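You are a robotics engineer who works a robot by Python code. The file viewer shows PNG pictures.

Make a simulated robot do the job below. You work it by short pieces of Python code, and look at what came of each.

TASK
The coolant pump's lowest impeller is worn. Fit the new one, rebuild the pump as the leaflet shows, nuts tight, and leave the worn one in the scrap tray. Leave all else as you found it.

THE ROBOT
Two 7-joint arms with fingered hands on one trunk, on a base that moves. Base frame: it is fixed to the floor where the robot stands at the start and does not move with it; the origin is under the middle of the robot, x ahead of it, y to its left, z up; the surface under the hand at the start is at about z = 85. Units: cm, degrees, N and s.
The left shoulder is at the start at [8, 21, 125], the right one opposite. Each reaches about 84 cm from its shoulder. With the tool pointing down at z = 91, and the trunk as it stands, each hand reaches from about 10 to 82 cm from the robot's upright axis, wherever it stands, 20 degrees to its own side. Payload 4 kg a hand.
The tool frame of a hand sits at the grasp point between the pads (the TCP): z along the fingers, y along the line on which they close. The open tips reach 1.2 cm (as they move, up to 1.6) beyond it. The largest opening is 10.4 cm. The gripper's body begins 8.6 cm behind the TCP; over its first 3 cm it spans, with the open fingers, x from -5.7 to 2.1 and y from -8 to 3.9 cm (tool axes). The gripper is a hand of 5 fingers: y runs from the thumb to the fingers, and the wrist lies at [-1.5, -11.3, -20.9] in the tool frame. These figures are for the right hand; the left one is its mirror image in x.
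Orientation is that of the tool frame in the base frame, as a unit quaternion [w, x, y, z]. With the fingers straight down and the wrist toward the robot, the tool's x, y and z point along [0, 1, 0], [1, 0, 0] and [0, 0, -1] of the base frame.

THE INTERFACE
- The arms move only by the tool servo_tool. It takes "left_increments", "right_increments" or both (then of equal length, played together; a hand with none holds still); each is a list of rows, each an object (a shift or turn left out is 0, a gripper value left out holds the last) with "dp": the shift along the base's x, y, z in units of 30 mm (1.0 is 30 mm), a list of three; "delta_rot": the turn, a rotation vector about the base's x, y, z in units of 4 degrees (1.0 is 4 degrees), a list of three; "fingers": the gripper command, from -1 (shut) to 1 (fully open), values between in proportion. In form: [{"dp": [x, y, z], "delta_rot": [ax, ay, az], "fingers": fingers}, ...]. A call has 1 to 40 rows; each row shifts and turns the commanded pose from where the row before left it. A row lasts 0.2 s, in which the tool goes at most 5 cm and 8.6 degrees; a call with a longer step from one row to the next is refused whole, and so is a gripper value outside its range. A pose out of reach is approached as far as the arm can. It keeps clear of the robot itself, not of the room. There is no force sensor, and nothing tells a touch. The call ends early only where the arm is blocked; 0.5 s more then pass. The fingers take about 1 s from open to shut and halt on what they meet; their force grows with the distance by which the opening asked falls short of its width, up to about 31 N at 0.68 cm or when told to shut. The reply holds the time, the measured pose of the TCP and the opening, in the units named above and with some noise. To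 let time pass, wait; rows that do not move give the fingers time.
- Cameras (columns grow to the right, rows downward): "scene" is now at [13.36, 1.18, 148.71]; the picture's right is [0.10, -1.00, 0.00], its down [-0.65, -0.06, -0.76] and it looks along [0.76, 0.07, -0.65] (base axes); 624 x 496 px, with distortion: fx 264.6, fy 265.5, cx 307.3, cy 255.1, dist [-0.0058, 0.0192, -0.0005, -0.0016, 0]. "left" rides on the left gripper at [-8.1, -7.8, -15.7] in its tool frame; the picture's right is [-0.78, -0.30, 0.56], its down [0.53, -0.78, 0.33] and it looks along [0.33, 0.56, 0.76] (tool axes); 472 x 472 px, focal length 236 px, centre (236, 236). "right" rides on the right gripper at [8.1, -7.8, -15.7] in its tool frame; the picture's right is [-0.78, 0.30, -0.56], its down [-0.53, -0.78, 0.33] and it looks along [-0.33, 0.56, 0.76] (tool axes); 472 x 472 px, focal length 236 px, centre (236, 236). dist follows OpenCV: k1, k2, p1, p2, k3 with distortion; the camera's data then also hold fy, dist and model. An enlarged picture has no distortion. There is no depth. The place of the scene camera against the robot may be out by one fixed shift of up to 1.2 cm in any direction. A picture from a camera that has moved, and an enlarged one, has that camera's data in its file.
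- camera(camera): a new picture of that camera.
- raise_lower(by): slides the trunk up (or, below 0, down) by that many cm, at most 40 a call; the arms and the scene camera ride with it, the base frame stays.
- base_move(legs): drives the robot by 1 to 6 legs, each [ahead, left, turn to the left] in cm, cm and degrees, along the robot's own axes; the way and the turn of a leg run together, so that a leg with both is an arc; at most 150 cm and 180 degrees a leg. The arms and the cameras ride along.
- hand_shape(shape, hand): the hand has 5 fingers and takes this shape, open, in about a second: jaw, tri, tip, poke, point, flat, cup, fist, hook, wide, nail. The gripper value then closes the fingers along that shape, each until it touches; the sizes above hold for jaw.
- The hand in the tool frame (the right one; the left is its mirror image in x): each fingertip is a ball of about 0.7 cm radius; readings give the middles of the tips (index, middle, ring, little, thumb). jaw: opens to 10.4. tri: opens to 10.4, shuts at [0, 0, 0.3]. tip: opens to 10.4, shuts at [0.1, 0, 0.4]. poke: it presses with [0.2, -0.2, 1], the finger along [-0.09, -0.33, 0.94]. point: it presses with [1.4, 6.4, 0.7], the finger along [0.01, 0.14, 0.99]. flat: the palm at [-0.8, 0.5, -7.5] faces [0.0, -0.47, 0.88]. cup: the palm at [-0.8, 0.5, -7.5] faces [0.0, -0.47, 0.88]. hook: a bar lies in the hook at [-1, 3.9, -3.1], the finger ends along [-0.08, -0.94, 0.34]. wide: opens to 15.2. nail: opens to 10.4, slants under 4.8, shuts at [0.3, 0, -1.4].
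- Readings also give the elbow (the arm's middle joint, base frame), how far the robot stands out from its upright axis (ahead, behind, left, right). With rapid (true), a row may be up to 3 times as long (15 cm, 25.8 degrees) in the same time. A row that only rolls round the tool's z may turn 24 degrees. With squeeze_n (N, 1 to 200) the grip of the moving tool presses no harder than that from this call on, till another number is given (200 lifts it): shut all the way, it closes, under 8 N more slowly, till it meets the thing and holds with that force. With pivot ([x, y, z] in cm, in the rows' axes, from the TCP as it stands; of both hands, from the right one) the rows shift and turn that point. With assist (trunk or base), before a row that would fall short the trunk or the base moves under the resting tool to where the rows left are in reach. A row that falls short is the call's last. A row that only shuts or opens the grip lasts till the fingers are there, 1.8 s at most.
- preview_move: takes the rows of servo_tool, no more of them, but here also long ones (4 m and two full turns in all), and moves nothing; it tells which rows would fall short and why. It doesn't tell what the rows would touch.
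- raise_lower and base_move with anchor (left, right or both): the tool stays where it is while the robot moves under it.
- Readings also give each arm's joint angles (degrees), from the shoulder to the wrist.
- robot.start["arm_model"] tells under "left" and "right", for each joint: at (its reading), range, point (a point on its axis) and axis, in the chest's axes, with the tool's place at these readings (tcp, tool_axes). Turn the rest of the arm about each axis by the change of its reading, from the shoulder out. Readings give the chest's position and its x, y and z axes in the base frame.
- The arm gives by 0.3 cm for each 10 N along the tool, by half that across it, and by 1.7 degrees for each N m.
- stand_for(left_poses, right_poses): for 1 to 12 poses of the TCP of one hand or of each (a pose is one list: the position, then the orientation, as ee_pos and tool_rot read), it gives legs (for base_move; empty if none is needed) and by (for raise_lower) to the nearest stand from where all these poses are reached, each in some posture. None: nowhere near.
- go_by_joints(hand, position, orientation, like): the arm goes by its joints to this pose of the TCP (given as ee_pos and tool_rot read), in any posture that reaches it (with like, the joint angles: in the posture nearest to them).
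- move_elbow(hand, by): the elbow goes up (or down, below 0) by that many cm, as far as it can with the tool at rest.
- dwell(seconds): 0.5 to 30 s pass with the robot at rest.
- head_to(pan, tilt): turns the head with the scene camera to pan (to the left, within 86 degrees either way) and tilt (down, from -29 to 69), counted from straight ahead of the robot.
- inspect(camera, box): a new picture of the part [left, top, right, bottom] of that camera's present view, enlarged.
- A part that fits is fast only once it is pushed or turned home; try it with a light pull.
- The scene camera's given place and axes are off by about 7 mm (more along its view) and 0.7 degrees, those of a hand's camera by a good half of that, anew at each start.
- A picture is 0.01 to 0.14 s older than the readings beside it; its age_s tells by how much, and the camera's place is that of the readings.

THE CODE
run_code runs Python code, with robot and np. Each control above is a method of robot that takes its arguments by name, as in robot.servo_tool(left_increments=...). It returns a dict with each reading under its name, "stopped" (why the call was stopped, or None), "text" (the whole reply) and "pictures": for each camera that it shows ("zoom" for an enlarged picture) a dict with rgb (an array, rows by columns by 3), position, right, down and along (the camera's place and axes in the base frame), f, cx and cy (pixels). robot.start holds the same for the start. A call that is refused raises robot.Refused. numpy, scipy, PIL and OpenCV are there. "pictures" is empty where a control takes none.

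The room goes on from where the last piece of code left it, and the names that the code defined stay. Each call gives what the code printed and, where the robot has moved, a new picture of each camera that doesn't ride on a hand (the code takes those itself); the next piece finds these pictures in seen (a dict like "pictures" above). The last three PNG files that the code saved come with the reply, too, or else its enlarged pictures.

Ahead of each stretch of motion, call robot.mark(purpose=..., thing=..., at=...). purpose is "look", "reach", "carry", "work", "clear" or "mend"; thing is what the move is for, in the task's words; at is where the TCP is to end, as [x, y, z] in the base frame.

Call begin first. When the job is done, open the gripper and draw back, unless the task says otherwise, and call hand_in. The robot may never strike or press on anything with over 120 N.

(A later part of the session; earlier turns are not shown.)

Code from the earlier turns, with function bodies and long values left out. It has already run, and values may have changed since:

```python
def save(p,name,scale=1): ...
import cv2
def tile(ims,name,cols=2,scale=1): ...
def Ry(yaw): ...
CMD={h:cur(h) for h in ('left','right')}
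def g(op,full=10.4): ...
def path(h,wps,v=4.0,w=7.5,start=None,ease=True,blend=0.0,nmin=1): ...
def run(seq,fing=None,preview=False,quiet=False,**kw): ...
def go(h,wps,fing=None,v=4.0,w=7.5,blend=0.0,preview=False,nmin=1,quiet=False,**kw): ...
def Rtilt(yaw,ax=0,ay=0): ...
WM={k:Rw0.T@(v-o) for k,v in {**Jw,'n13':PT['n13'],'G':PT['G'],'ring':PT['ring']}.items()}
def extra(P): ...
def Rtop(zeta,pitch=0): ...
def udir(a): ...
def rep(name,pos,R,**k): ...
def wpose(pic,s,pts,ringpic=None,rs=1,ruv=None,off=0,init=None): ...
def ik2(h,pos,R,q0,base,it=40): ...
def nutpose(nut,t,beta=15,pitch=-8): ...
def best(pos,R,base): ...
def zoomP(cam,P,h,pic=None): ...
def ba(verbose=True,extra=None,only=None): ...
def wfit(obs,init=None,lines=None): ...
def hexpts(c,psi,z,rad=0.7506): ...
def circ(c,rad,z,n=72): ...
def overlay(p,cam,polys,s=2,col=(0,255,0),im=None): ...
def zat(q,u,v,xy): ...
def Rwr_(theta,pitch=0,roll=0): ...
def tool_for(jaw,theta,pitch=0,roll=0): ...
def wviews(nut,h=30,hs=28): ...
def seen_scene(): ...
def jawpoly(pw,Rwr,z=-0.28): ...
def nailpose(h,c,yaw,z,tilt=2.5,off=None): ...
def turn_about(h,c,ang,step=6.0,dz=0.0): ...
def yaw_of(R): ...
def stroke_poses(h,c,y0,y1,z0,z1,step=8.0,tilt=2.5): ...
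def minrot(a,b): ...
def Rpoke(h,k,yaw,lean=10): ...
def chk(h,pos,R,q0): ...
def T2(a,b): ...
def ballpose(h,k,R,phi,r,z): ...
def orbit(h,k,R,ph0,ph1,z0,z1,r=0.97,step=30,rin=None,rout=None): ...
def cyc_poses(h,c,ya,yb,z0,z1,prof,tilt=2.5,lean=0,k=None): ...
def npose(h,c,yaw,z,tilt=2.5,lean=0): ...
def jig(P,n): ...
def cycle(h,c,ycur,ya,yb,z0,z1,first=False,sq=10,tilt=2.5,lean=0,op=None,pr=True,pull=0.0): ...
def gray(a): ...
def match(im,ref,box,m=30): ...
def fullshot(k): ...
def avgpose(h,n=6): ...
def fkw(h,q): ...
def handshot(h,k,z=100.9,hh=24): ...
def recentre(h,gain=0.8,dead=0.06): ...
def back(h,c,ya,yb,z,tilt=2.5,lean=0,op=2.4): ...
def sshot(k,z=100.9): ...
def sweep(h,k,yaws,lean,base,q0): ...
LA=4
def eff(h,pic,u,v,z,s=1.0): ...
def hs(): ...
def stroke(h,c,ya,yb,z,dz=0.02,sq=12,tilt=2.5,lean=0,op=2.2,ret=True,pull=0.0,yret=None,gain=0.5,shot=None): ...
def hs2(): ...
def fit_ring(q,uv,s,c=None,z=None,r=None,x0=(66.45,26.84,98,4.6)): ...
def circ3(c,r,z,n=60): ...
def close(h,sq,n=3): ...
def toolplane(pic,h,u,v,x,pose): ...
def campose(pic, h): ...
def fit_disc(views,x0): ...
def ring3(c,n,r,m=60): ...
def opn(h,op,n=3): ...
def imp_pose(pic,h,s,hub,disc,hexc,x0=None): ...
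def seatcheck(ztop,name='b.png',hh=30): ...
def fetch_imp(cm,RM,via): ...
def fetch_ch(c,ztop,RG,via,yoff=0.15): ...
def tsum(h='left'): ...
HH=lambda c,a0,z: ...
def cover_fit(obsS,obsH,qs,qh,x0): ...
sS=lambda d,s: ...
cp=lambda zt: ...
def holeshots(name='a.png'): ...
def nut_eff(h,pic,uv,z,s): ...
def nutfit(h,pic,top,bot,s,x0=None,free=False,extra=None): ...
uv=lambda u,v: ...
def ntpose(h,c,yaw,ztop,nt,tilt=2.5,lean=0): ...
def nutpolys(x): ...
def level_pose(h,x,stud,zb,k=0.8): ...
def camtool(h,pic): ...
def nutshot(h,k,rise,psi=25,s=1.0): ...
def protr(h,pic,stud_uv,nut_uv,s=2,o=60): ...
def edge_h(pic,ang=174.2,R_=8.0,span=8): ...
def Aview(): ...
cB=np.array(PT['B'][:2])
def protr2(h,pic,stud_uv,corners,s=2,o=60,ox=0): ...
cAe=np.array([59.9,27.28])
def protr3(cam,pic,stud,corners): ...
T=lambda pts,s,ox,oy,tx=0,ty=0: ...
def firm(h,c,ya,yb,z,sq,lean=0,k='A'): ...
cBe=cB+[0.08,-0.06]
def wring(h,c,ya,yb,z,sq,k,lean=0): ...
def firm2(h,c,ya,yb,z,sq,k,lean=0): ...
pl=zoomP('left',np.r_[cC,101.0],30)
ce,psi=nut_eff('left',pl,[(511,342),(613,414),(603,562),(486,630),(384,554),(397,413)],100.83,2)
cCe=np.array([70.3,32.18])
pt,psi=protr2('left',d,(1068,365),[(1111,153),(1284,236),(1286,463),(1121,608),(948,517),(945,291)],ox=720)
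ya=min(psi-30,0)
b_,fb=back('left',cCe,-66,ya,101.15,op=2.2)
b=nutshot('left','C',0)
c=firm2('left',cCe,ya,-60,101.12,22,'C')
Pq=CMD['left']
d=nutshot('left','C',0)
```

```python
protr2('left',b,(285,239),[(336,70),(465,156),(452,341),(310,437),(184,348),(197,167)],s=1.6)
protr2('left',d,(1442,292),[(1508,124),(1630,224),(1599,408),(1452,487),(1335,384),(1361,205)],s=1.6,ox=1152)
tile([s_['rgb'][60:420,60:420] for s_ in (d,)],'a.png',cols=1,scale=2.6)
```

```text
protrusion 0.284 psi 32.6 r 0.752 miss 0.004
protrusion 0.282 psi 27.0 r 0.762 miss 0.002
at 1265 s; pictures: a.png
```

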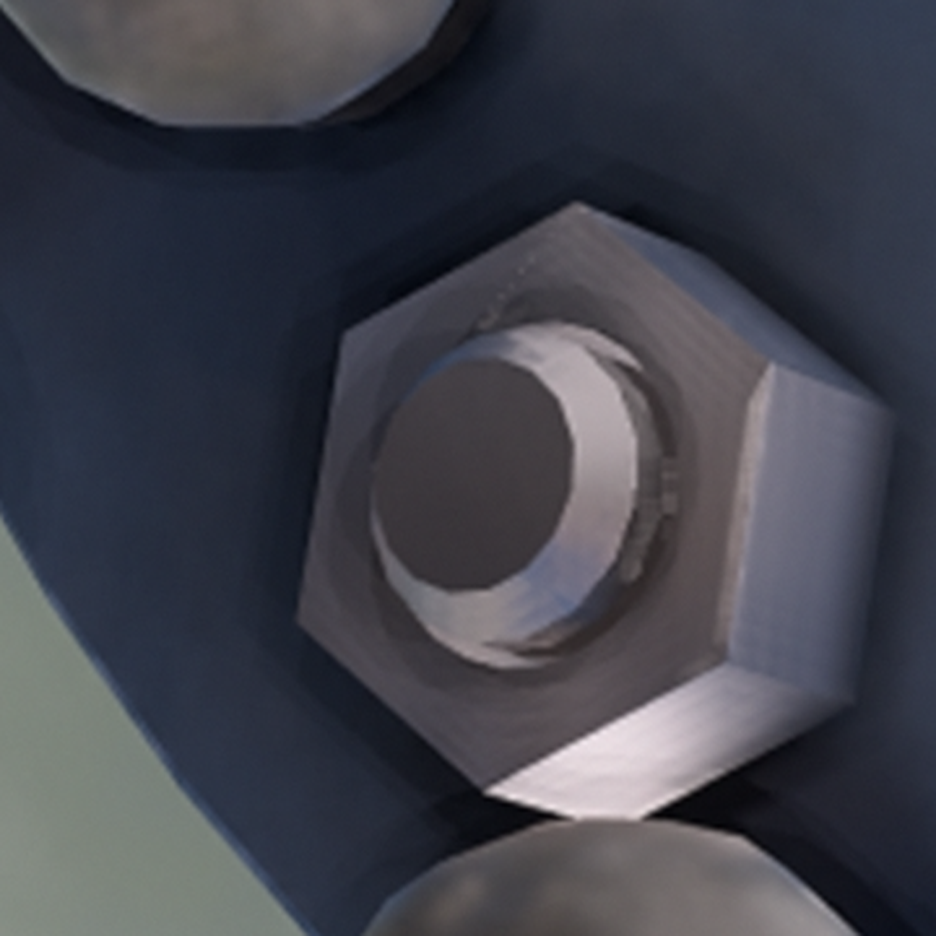

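```python
b_,fb=back('left',cCe,-60,-3,101.15,op=2.2); run({'left':b_},quiet=True,rapid=True)
b=nutshot('left','C',0)
c=firm2('left',cCe,-3,-28,101.1,31,'C')
Pq=CMD['left']; run({'left':[Pq]},{'left':g(2.3)},quiet=True)
d=nutshot('left','C',0)
tile([s_['rgb'][60:420,60:420] for s_ in (b,c,d)],'a.png',cols=3,scale=1.6)
```

```text
left t 1269.8 pos [70.65 32.59 99.74] yaw -27.5 tilt 2.4 open 0.49 q [20.8, 76.2, -81.2, 73.4, 56.0, -64.1, 32.8] elbow [46.61, 64.82, 118.35] 
[-0.27, 1.02, -1.27] [-0.42, -1.36, -1.41]
at 1271 s; pictures: scene, a.png
```

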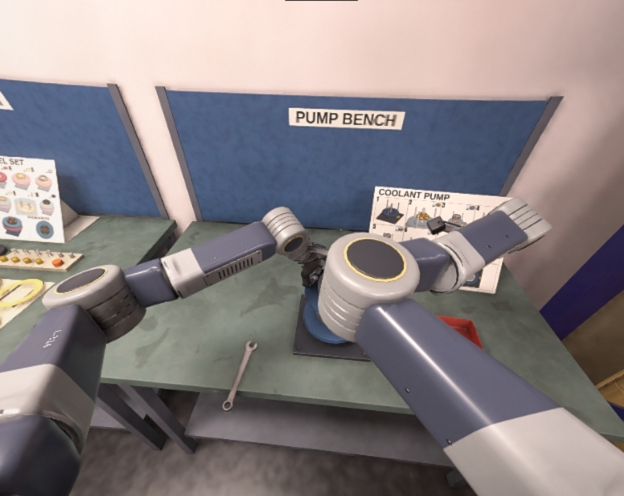

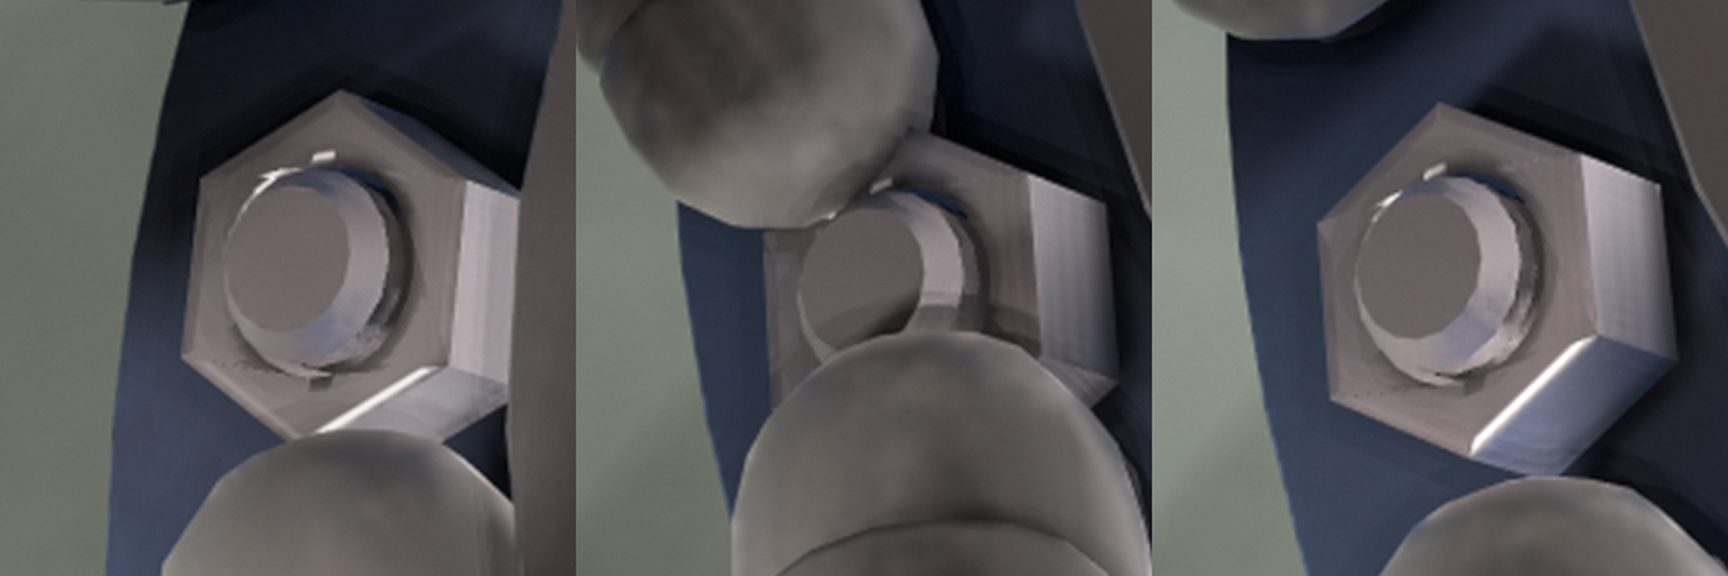

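```python
pt,psi=protr2('left',d,(1419,266),[(1440,101),(1583,155),(1599,334),(1470,458),(1330,401),(1317,224)],s=1.6,ox=1152)
ya=psi-30
recentre('left',0.5)
run({'left':[npose('left',cCe,y_,101.13) for y_ in ((ya-28)/2,ya)]},quiet=True)
c=firm2('left',cCe,ya,ya-28,101.1,31,'C')
Pq=CMD['left']; run({'left':[Pq]},{'left':g(2.3)},quiet=True)
d=nutshot('left','C',0)
tile([s_['rgb'][60:420,60:420] for s_ in (c,d)],'a.png',cols=2,scale=2)
```

```text
protrusion 0.270 psi 15.2 r 0.758 miss 0.002
left t 1275.3 pos [70.64 32.4  99.75] yaw -42.5 tilt 2.5 open 0.62 q [21.7, 75.7, -79.2, 69.3, 66.9, -60.6, 10.3] elbow [46.45, 65.09, 118.17] 
[-0.29, 0.96, -1.23] [-0.61, -1.44, -1.56]
at 1277 s; pictures: scene, a.png
```

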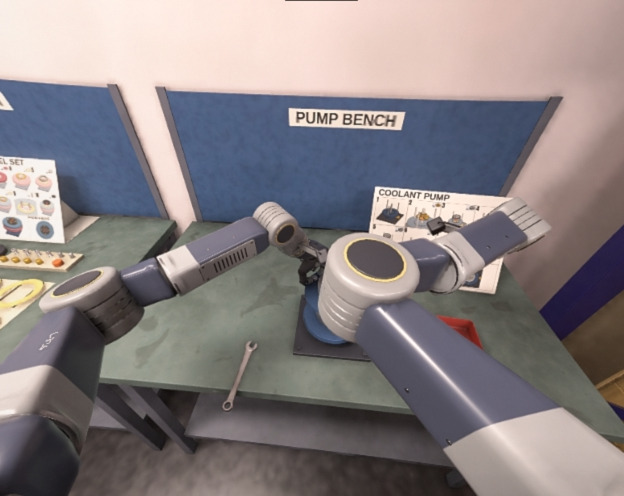

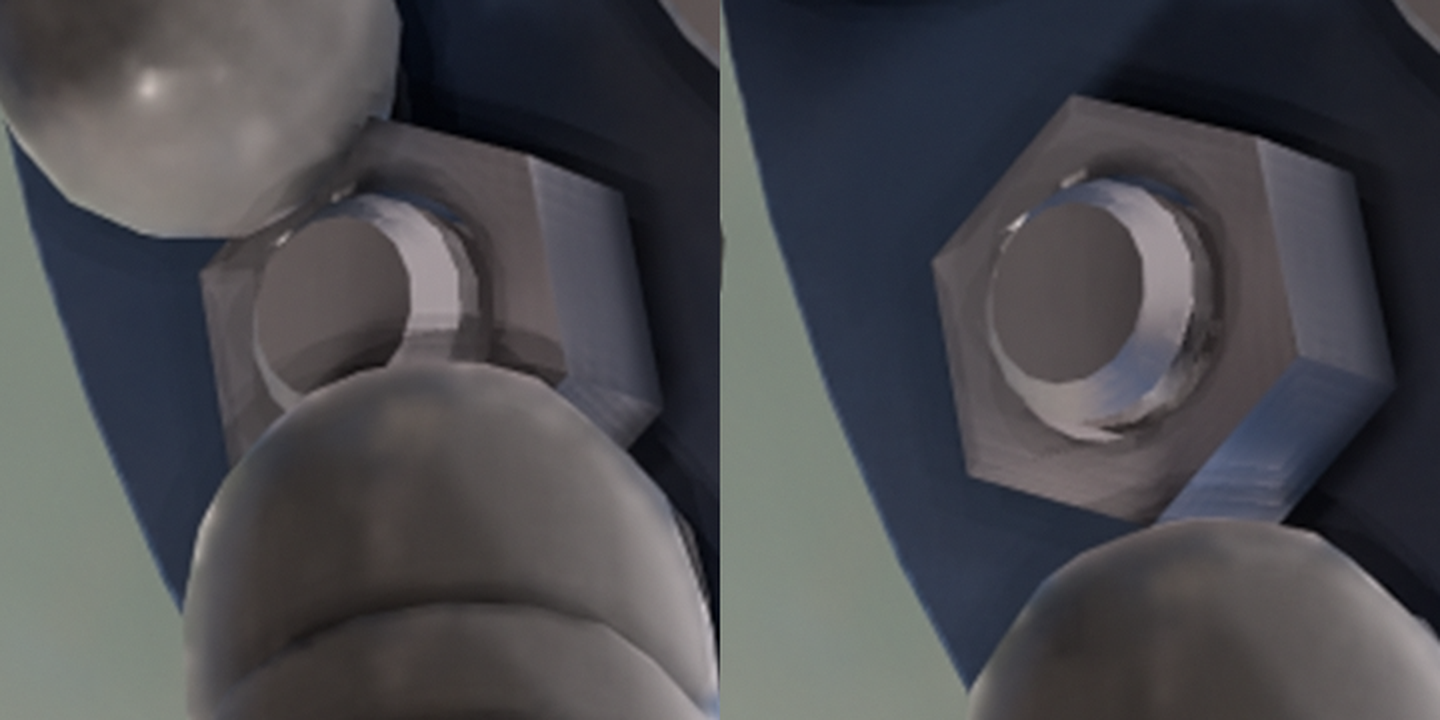

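```python
protr2('left',d,(1067,292),[(1072,95),(1257,137),(1298,357),(1148,524),(968,473),(931,262)],ox=720)
ims=[]
for k in ['zs2w','zl3','zl7','zs4','zl8','zs5','zl9','zs6','zj2','zs7','zl10','zs8']:
    im=cv2.resize(globals()[k]['rgb'],(450,400),interpolation=cv2.INTER_AREA).copy(); cv2.putText(im,k,(3,18),cv2.FONT_HERSHEY_SIMPLEX,0.7,(255,255,0),2); ims.append(im)
tile(ims,'a.png',cols=4)
zw=zoomP('scene',[52,50.5,85.3],45); save(zw,'b.png',2)
print(WM)
```

```text
protrusion 0.264 psi 6.1 r 0.749 miss 0.001
{'j1': array([ 0.56, -0.55,  0.28]), 'j2': array([0.19, 0.75, 0.28]), 'tip1': array([-0.76, -0.94,  0.28]), 'tip2': array([-1.12,  0.42,  0.28]), 'th1': array([0.71, 0.03, 0.28]), 'th2': array([0.65, 0.28, 0.28]), 'n13': array([3.17, 0.28, 0.2 ]), 'G': array([10.2 ,  0.24,  0.2 ]), 'ring': array([15.04,  0.28,  0.43]), 'j1b': array([ 0.56, -0.55, -0.28]), 'j2b': array([ 0.19,  0.75, -0.28]), 'tip1b': array([-0.76, -0.94, -0.28]), 'tip2b': array([-1.12,  0.42, -0.28]), 'ringb': array([15.04,  0.28, -0.43])}
at 1277 s; pictures: a.png, b.png
```

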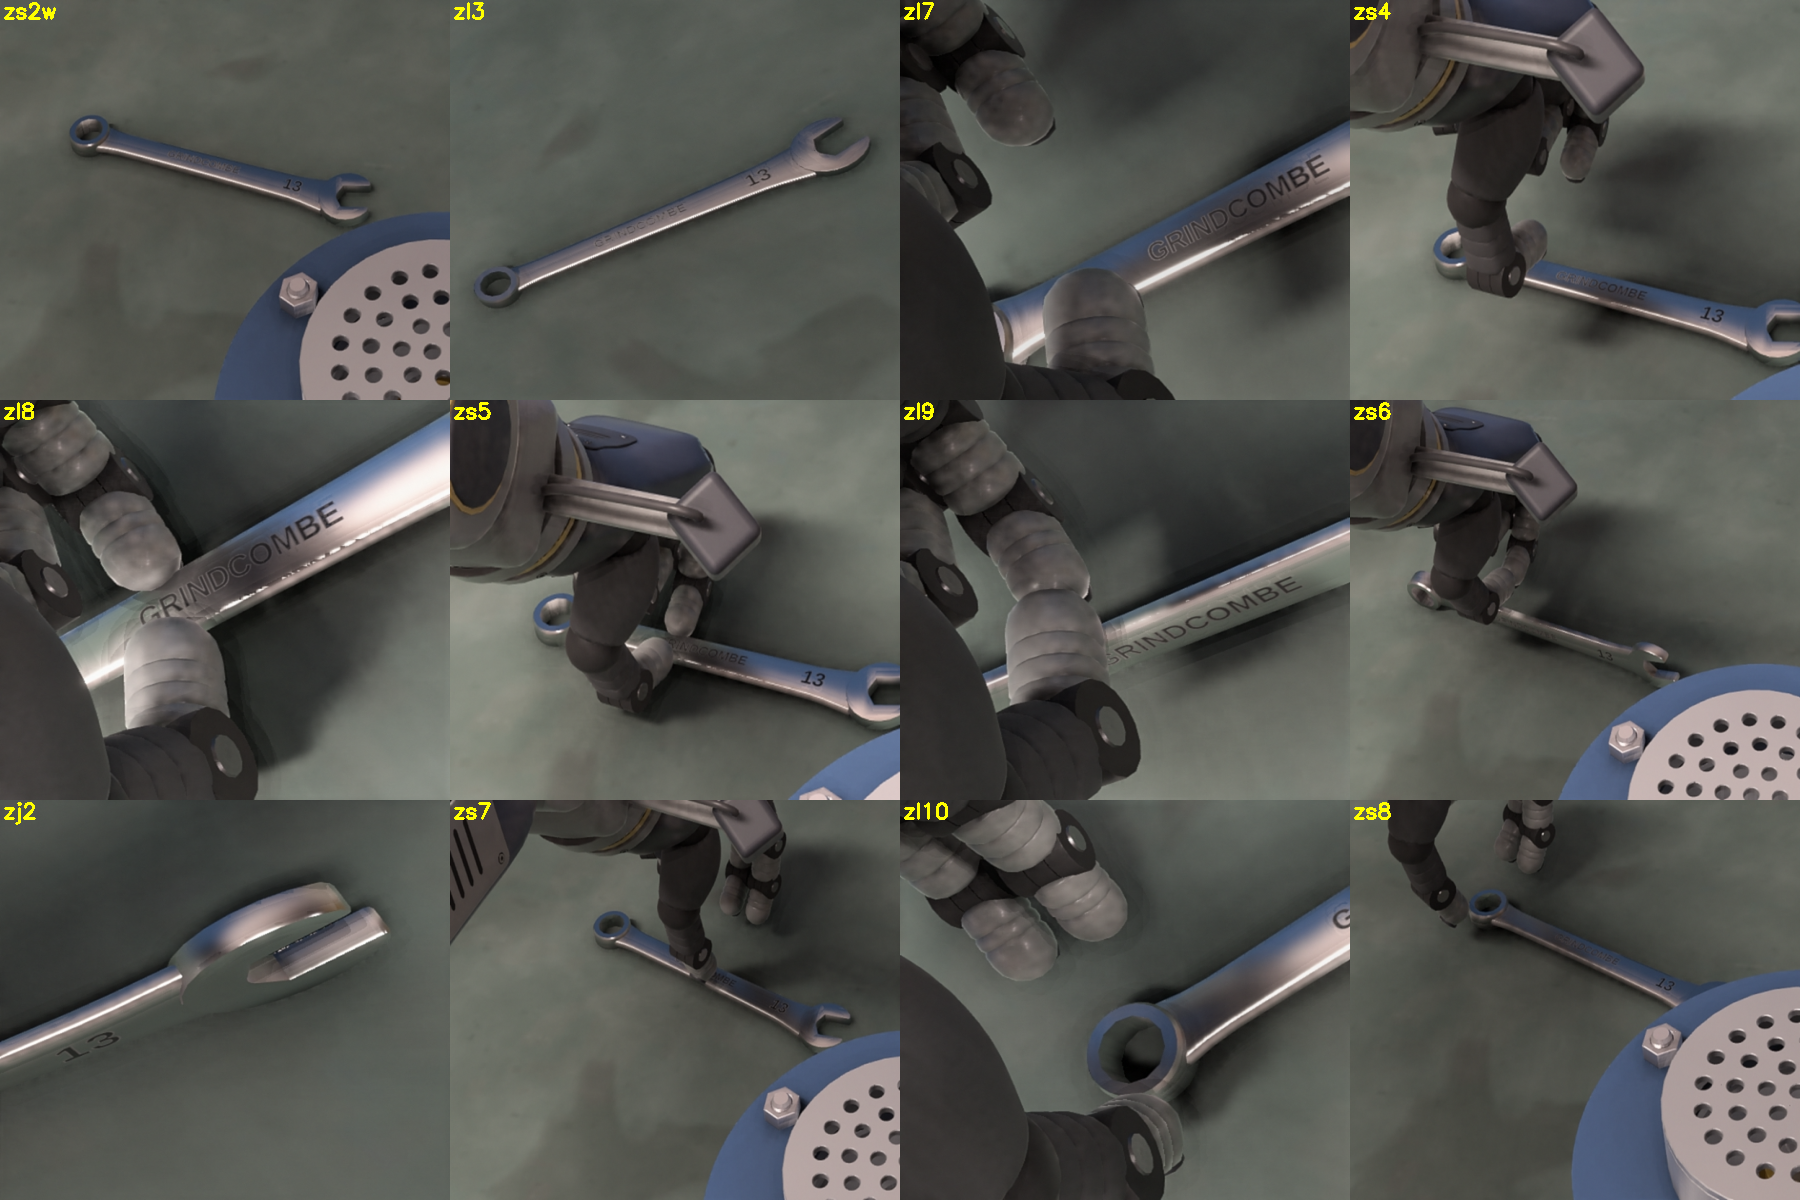

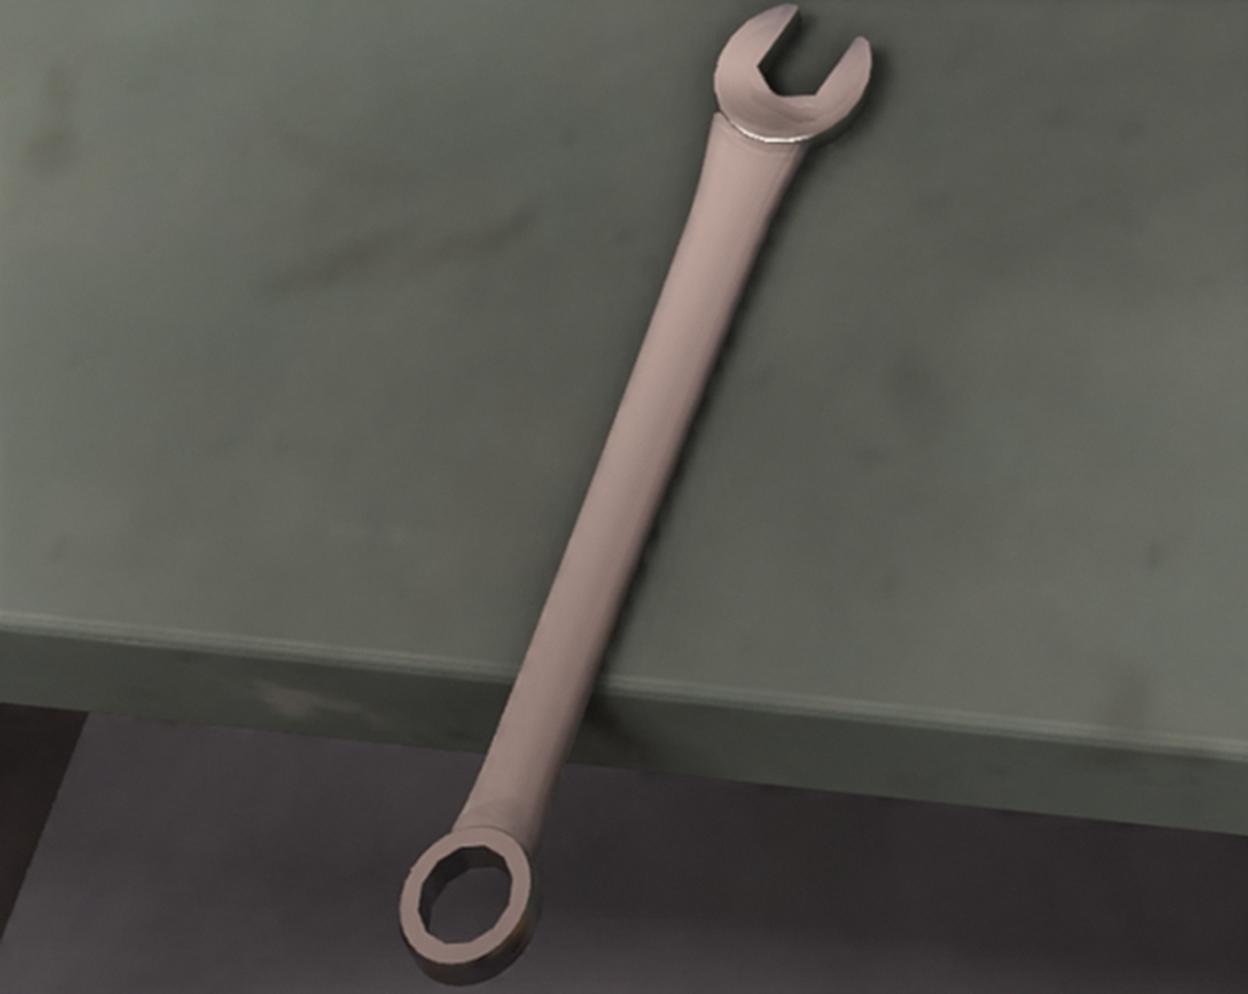

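```python
robot.mark(purpose='reach',thing='nut',at=[59.6,27.3,99.8])
recentre('right',0.8)
Pq=CMD['left']; Pa=npose('right',cAe,-111,101.15,lean=LA)
pl_=path('left',[(Pq[0]+[0,0.3,3.5],Pq[1]),(np.array([66,70,104.]),Rtilt(0,2.5))],v=4.4,blend=0.6)
pr_=[CMD['right']]*3+path('right',[(np.array([61,17,105.]),Rtilt(-70,2.5)),(Pa[0]+[0,0,3.6],Pa[1]),(Pa[0]+[0,0,1.5],Pa[1])],v=4,w=8,blend=0.5)
ext=[npose('right',cAe,y_,101.12,lean=LA) for y_ in (-111,-117,-123,-128,-131)]
run({'left':list(pl_),'right':pr_+ext},preview=True)
```

```text
22 rows: every row is in reach
left fingertips at the last pose, as now bent (base frame): [[67.9, 69.7, 105.3], [65.7, 70.7, 108.7], [65.4, 72.4, 109.6], [65.4, 73.5, 110.3], [64.1, 69.6, 105.5]]
right fingertips at the last pose, as now bent (base frame): [[58.5, 25.8, 101.0], [59.0, 28.3, 104.5], [57.9, 29.6, 105.2], [57.0, 30.4, 105.8], [61.1, 28.6, 101.4]]
at 1277 s; pictures: scene
```

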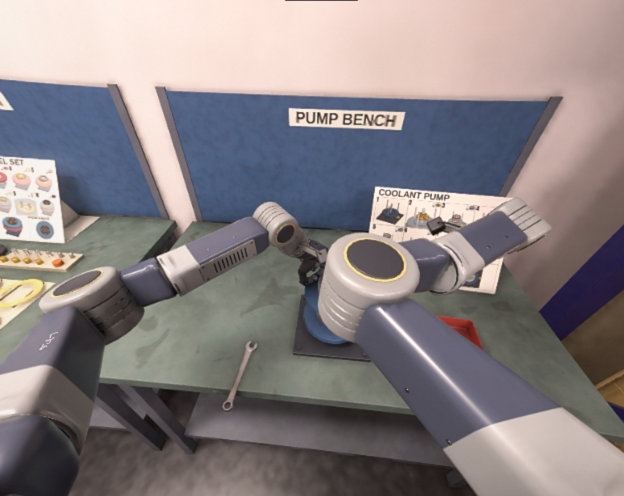

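```python
run({'left':list(pl_),'right':list(pr_)})
pr=zoomP('right',np.r_[cAe,101.0],30); im=overlay(pr,'right',[hexpts(cAe,39,100.8)],s=2); save({'rgb':im},'a.png')
```

```text
left t 1281.2 pos [ 66.06  69.93 103.97] yaw 0.2 tilt 2.5 open 2.26 q [73.1, 76.2, -76.3, 90.0, 64.3, -70.5, 20.2] elbow [28.37, 82.81, 118.08] 
   meas-cmd [ 0.06 -0.07 -0.03] [-0.24  0.01  0.17]
right t 1281.2 pos [ 59.52  27.27 101.43] yaw -111.1 tilt 4.7 open 2.26 q [-60.5, 81.7, 80.6, 53.8, -111.2, -101.8, 110.0] elbow [30.6, 39.11, 121.08] 
   meas-cmd [-0.11 -0.07  0.21] [ 0.25  0.1  -0.13]
at 1281 s; pictures: scene, a.png
```

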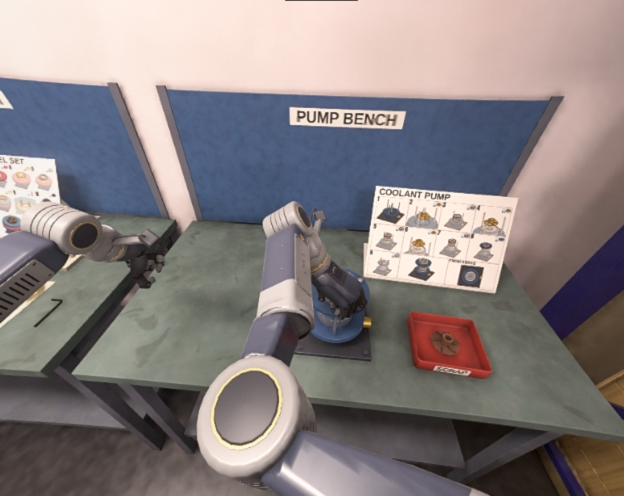

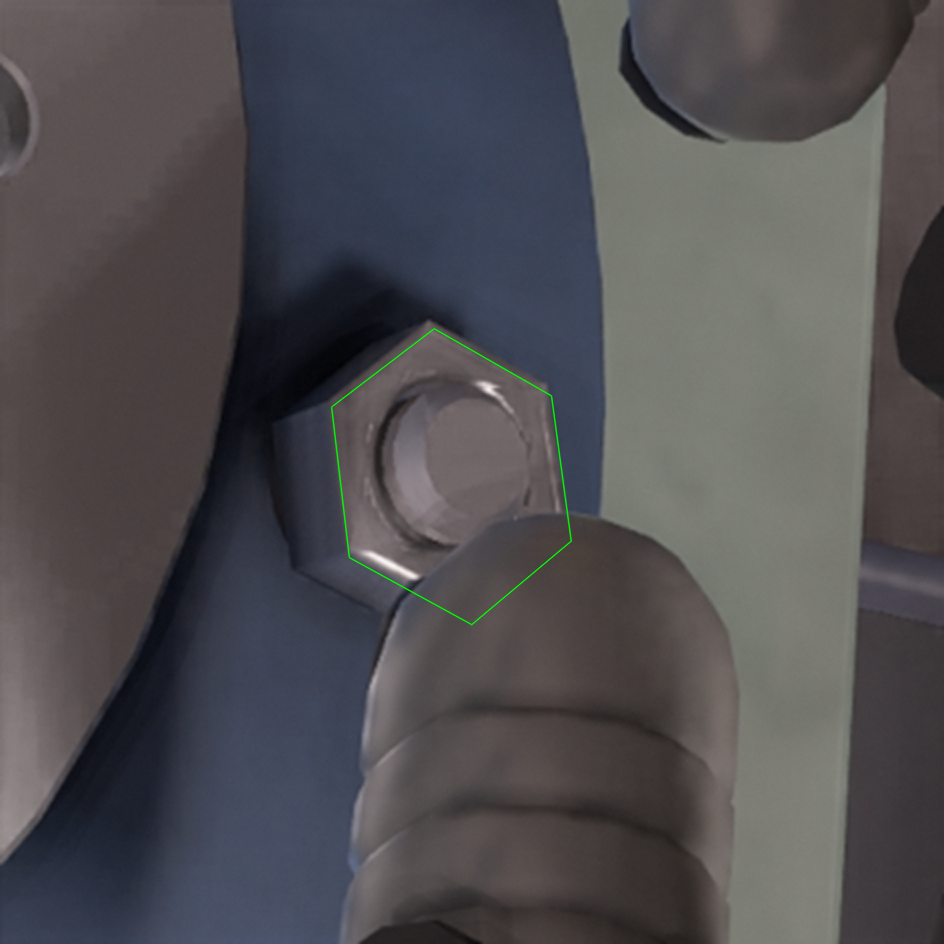

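```python
robot.mark(purpose='work',thing='nut',at=[59.6,27.3,99.8])
recentre('right',0.7); cAe=np.array([59.92,27.25])
run({'right':[npose('right',cAe,-111,z,lean=LA) for z in (102.0,101.4,101.14)]},quiet=True)
c=firm2('right',cAe,-111,-131,101.1,31,'A',lean=LA)
Pq=CMD['right']; run({'right':[Pq]},{'right':g(2.2)},quiet=True)
d=nutshot('right','A',0)
tile([s_['rgb'][20:380,20:380] for s_ in (c,d)],'a.png',cols=2,scale=2)
```

```text
right t 1284.8 pos [ 59.94  27.12 100.03] yaw -130.8 tilt 4.9 open 0.34 q [-52.0, 82.3, 83.1, 41.7, -107.2, -110.0, 132.4] elbow [34.01, 36.05, 121.44] 
[0.42, 1.08, -1.25] [-0.29, -1.34, -1.34]
at 1286 s; pictures: scene, a.png
```

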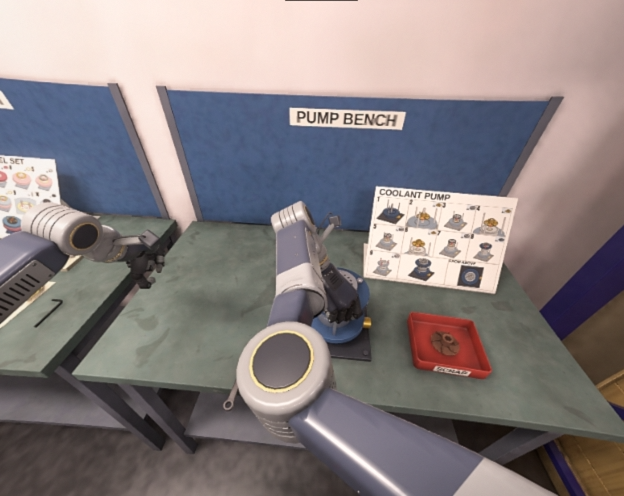

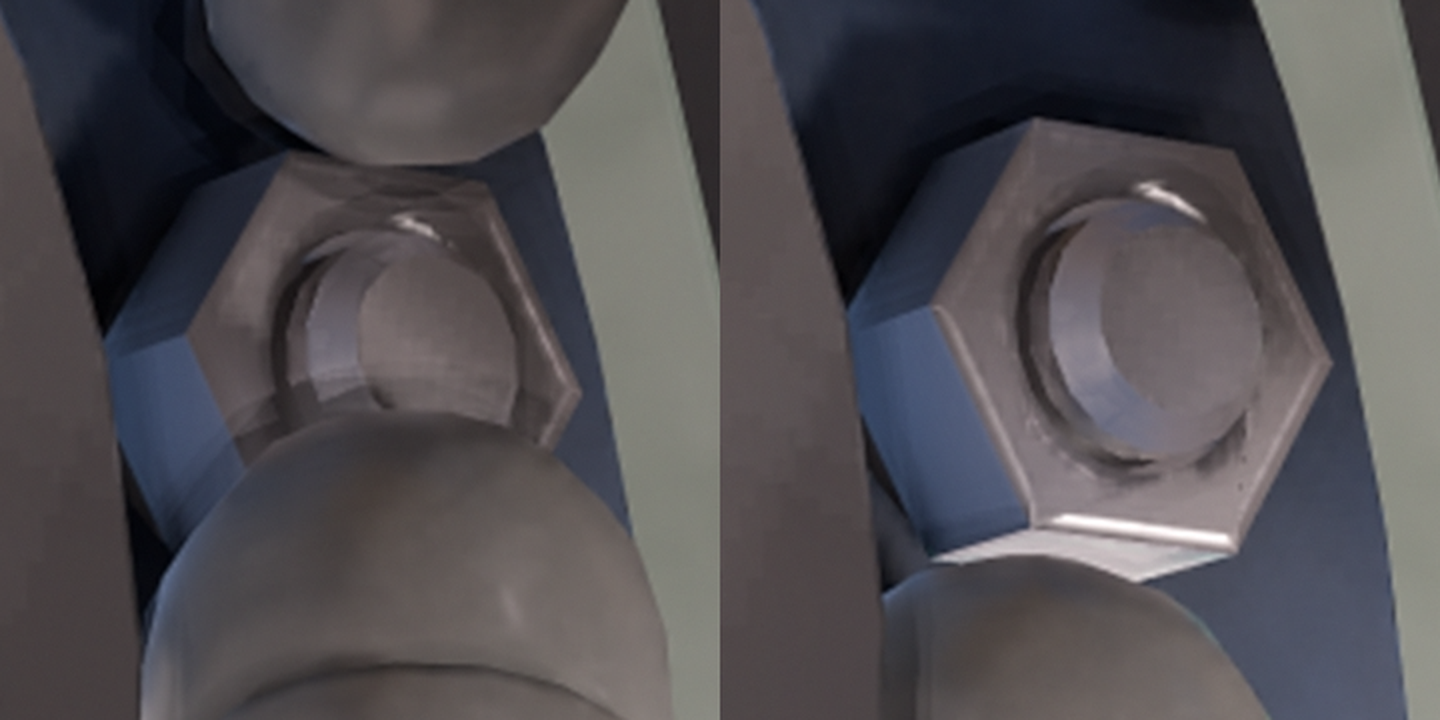

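```python
protr2('right',d,(1181,318),[(1034,117),(1235,149),(1333,363),(1238,552),(1030,527),(932,306)],o=20,ox=720)
robot.mark(purpose='reach',thing='nut',at=[69.5,20.6,99.8])
Pq=CMD['right']; Pb=npose('right',cBe,56,101.15)
wp=[(Pq[0]+[0,0,3.2],Pq[1]),(np.array([60,24.5,104.]),Rtilt(-70,2.5)),(np.array([65,20,104.]),Rtilt(0,2.5)),(Pb[0]+[0,0,3.4],Rtilt(50,2.5)),(Pb[0]+[0,0,1.5],Pb[1])]
go('right',wp,v=3,w=8.3,blend=0.5,preview=True)
go('right',wp,v=3,w=8.3,blend=0.5)
pr=zoomP('right',np.r_[cB,101.0],30); im=overlay(pr,'right',[hexpts(cBe,27,100.8)],s=2); save({'rgb':im},'a.png')
```

```text
protrusion 0.268 psi 39.6 r 0.752 miss 0.001
26 rows: every row is in reach
right fingertips at the last pose, as now bent (base frame): [[70.4, 22.3, 102.4], [70.2, 19.9, 106.0], [71.4, 18.8, 106.8], [72.3, 18.1, 107.4], [68.4, 19.2, 102.7]]
right t 1291.8 pos [ 69.53  20.44 101.24] yaw 55.9 tilt 2.8 open 2.2 q [-32.9, 90.3, 98.3, 60.3, -59.7, -83.1, -93.3] elbow [40.61, 28.85, 126.89] 
   meas-cmd [-0.03 -0.15 -0.01] [-0.42 -0.16 -0.07]
at 1292 s; pictures: scene, a.png
```

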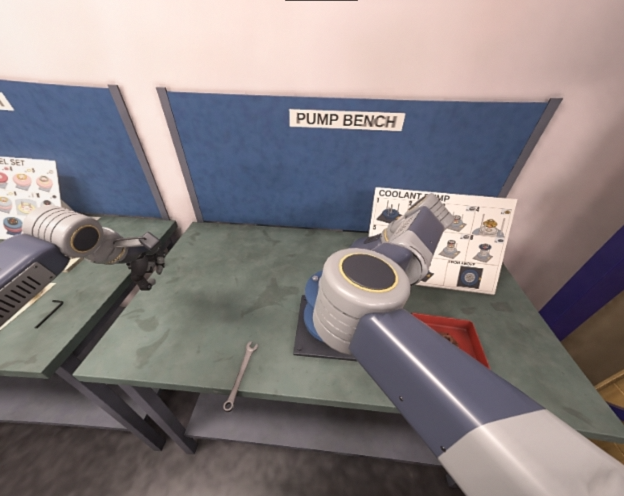

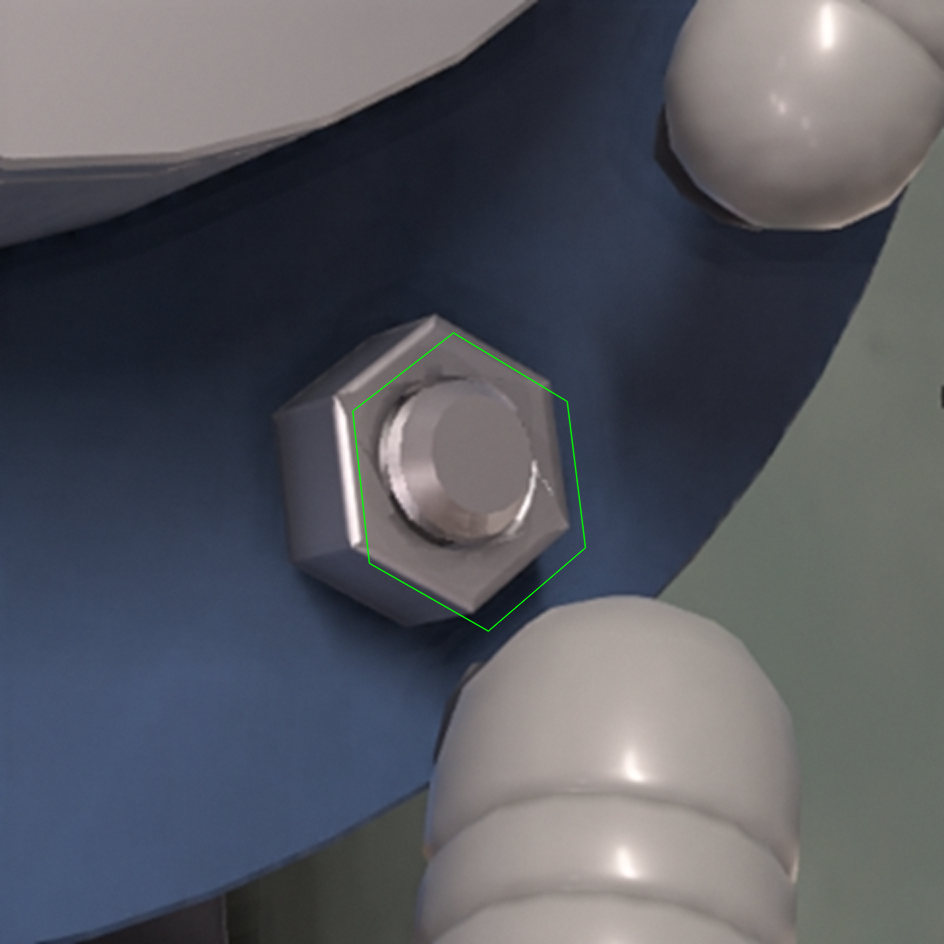

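```python
ce,psi=nut_eff('right',pr,[(436,314),(550,381),(569,527),(472,613),(352,548),(334,394)],100.8,2)
robot.mark(purpose='work',thing='nut',at=[69.5,20.6,99.8])
cs=np.array([69.17,20.86]); cBe=cs+0.05*Ry(45)[:2,0]
CMD['right']=(CMD['right'][0]+np.r_[(cs-ce[:2])*0.8,0],CMD['right'][1])
run({'right':[npose('right',cBe,56,z) for z in (102.0,101.4,101.14)]},quiet=True)
c=firm2('right',cBe,56,30,101.1,31,'B')
Pq=CMD['right']; run({'right':[Pq]},{'right':g(2.2)},quiet=True)
d=nutshot('right','B',0)
tile([s_['rgb'][60:420,60:420] for s_ in (c,d)],'a.png',cols=2,scale=2)
```

```text
seen [69.15 20.86] 27.8 0.754 in cmd frame [ 69.18  21.01 100.81]
right t 1295.7 pos [ 69.43  20.58 100.05] yaw 30.1 tilt 2.4 open 0.29 q [-41.7, 90.8, 100.4, 71.6, -60.2, -68.2, -75.0] elbow [38.06, 32.72, 126.61] 
[0.3, 0.94, -1.22] [0.15, -1.44, -1.3]
at 1297 s; pictures: scene, a.png
```

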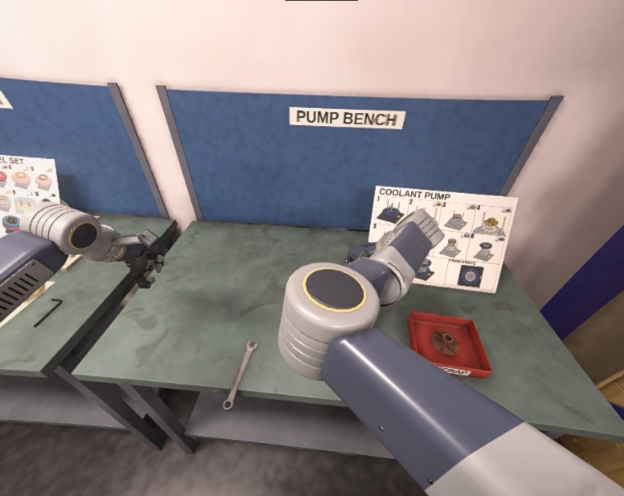

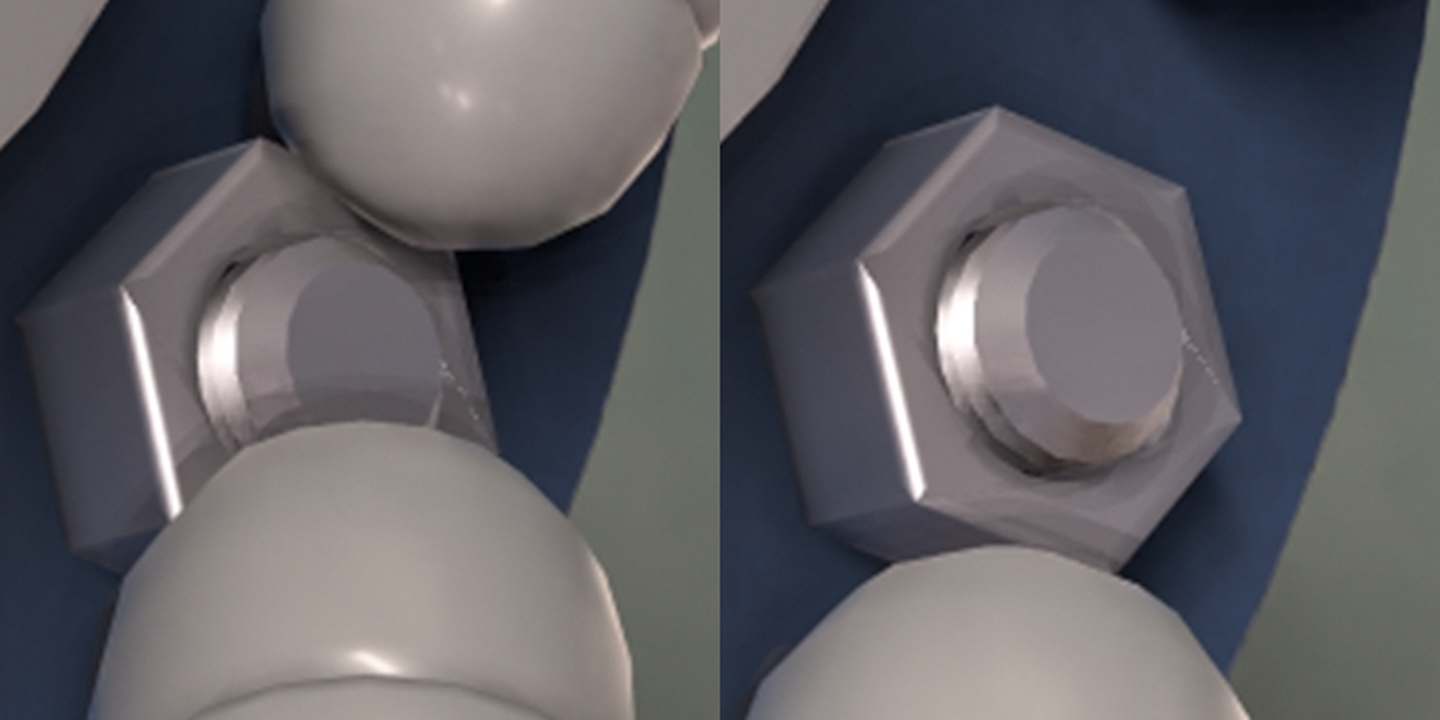

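```python
pt,psi=protr2('right',d,(1103,325),[(997,105),(1186,188),(1242,420),(1113,574),(916,502),(857,262)],ox=720)
ya=psi+30
run({'right':[npose('right',cBe,y_,101.13) for y_ in ((ya+30)/2,ya)]},quiet=True)
c=firm2('right',cBe,ya,ya-30,101.1,31,'B')
Pq=CMD['right']; run({'right':[Pq]},{'right':g(2.2)},quiet=True)
d=nutshot('right','B',0)
tile([s_['rgb'][60:420,60:420] for s_ in (c,d)],'a.png',cols=2,scale=2)
```

```text
protrusion 0.268 psi 8.8 r 0.752 miss 0.005
right t 1300.9 pos [69.3  20.61 99.9 ] yaw 9.1 tilt 2.6 open 0.33 q [-48.9, 88.7, 98.8, 76.5, -64.0, -57.1, -52.4] elbow [35.5, 35.52, 126.26] 
[0.26, 0.97, -1.16] [0.01, -1.4, -1.38]
at 1302 s; pictures: scene, a.png
```

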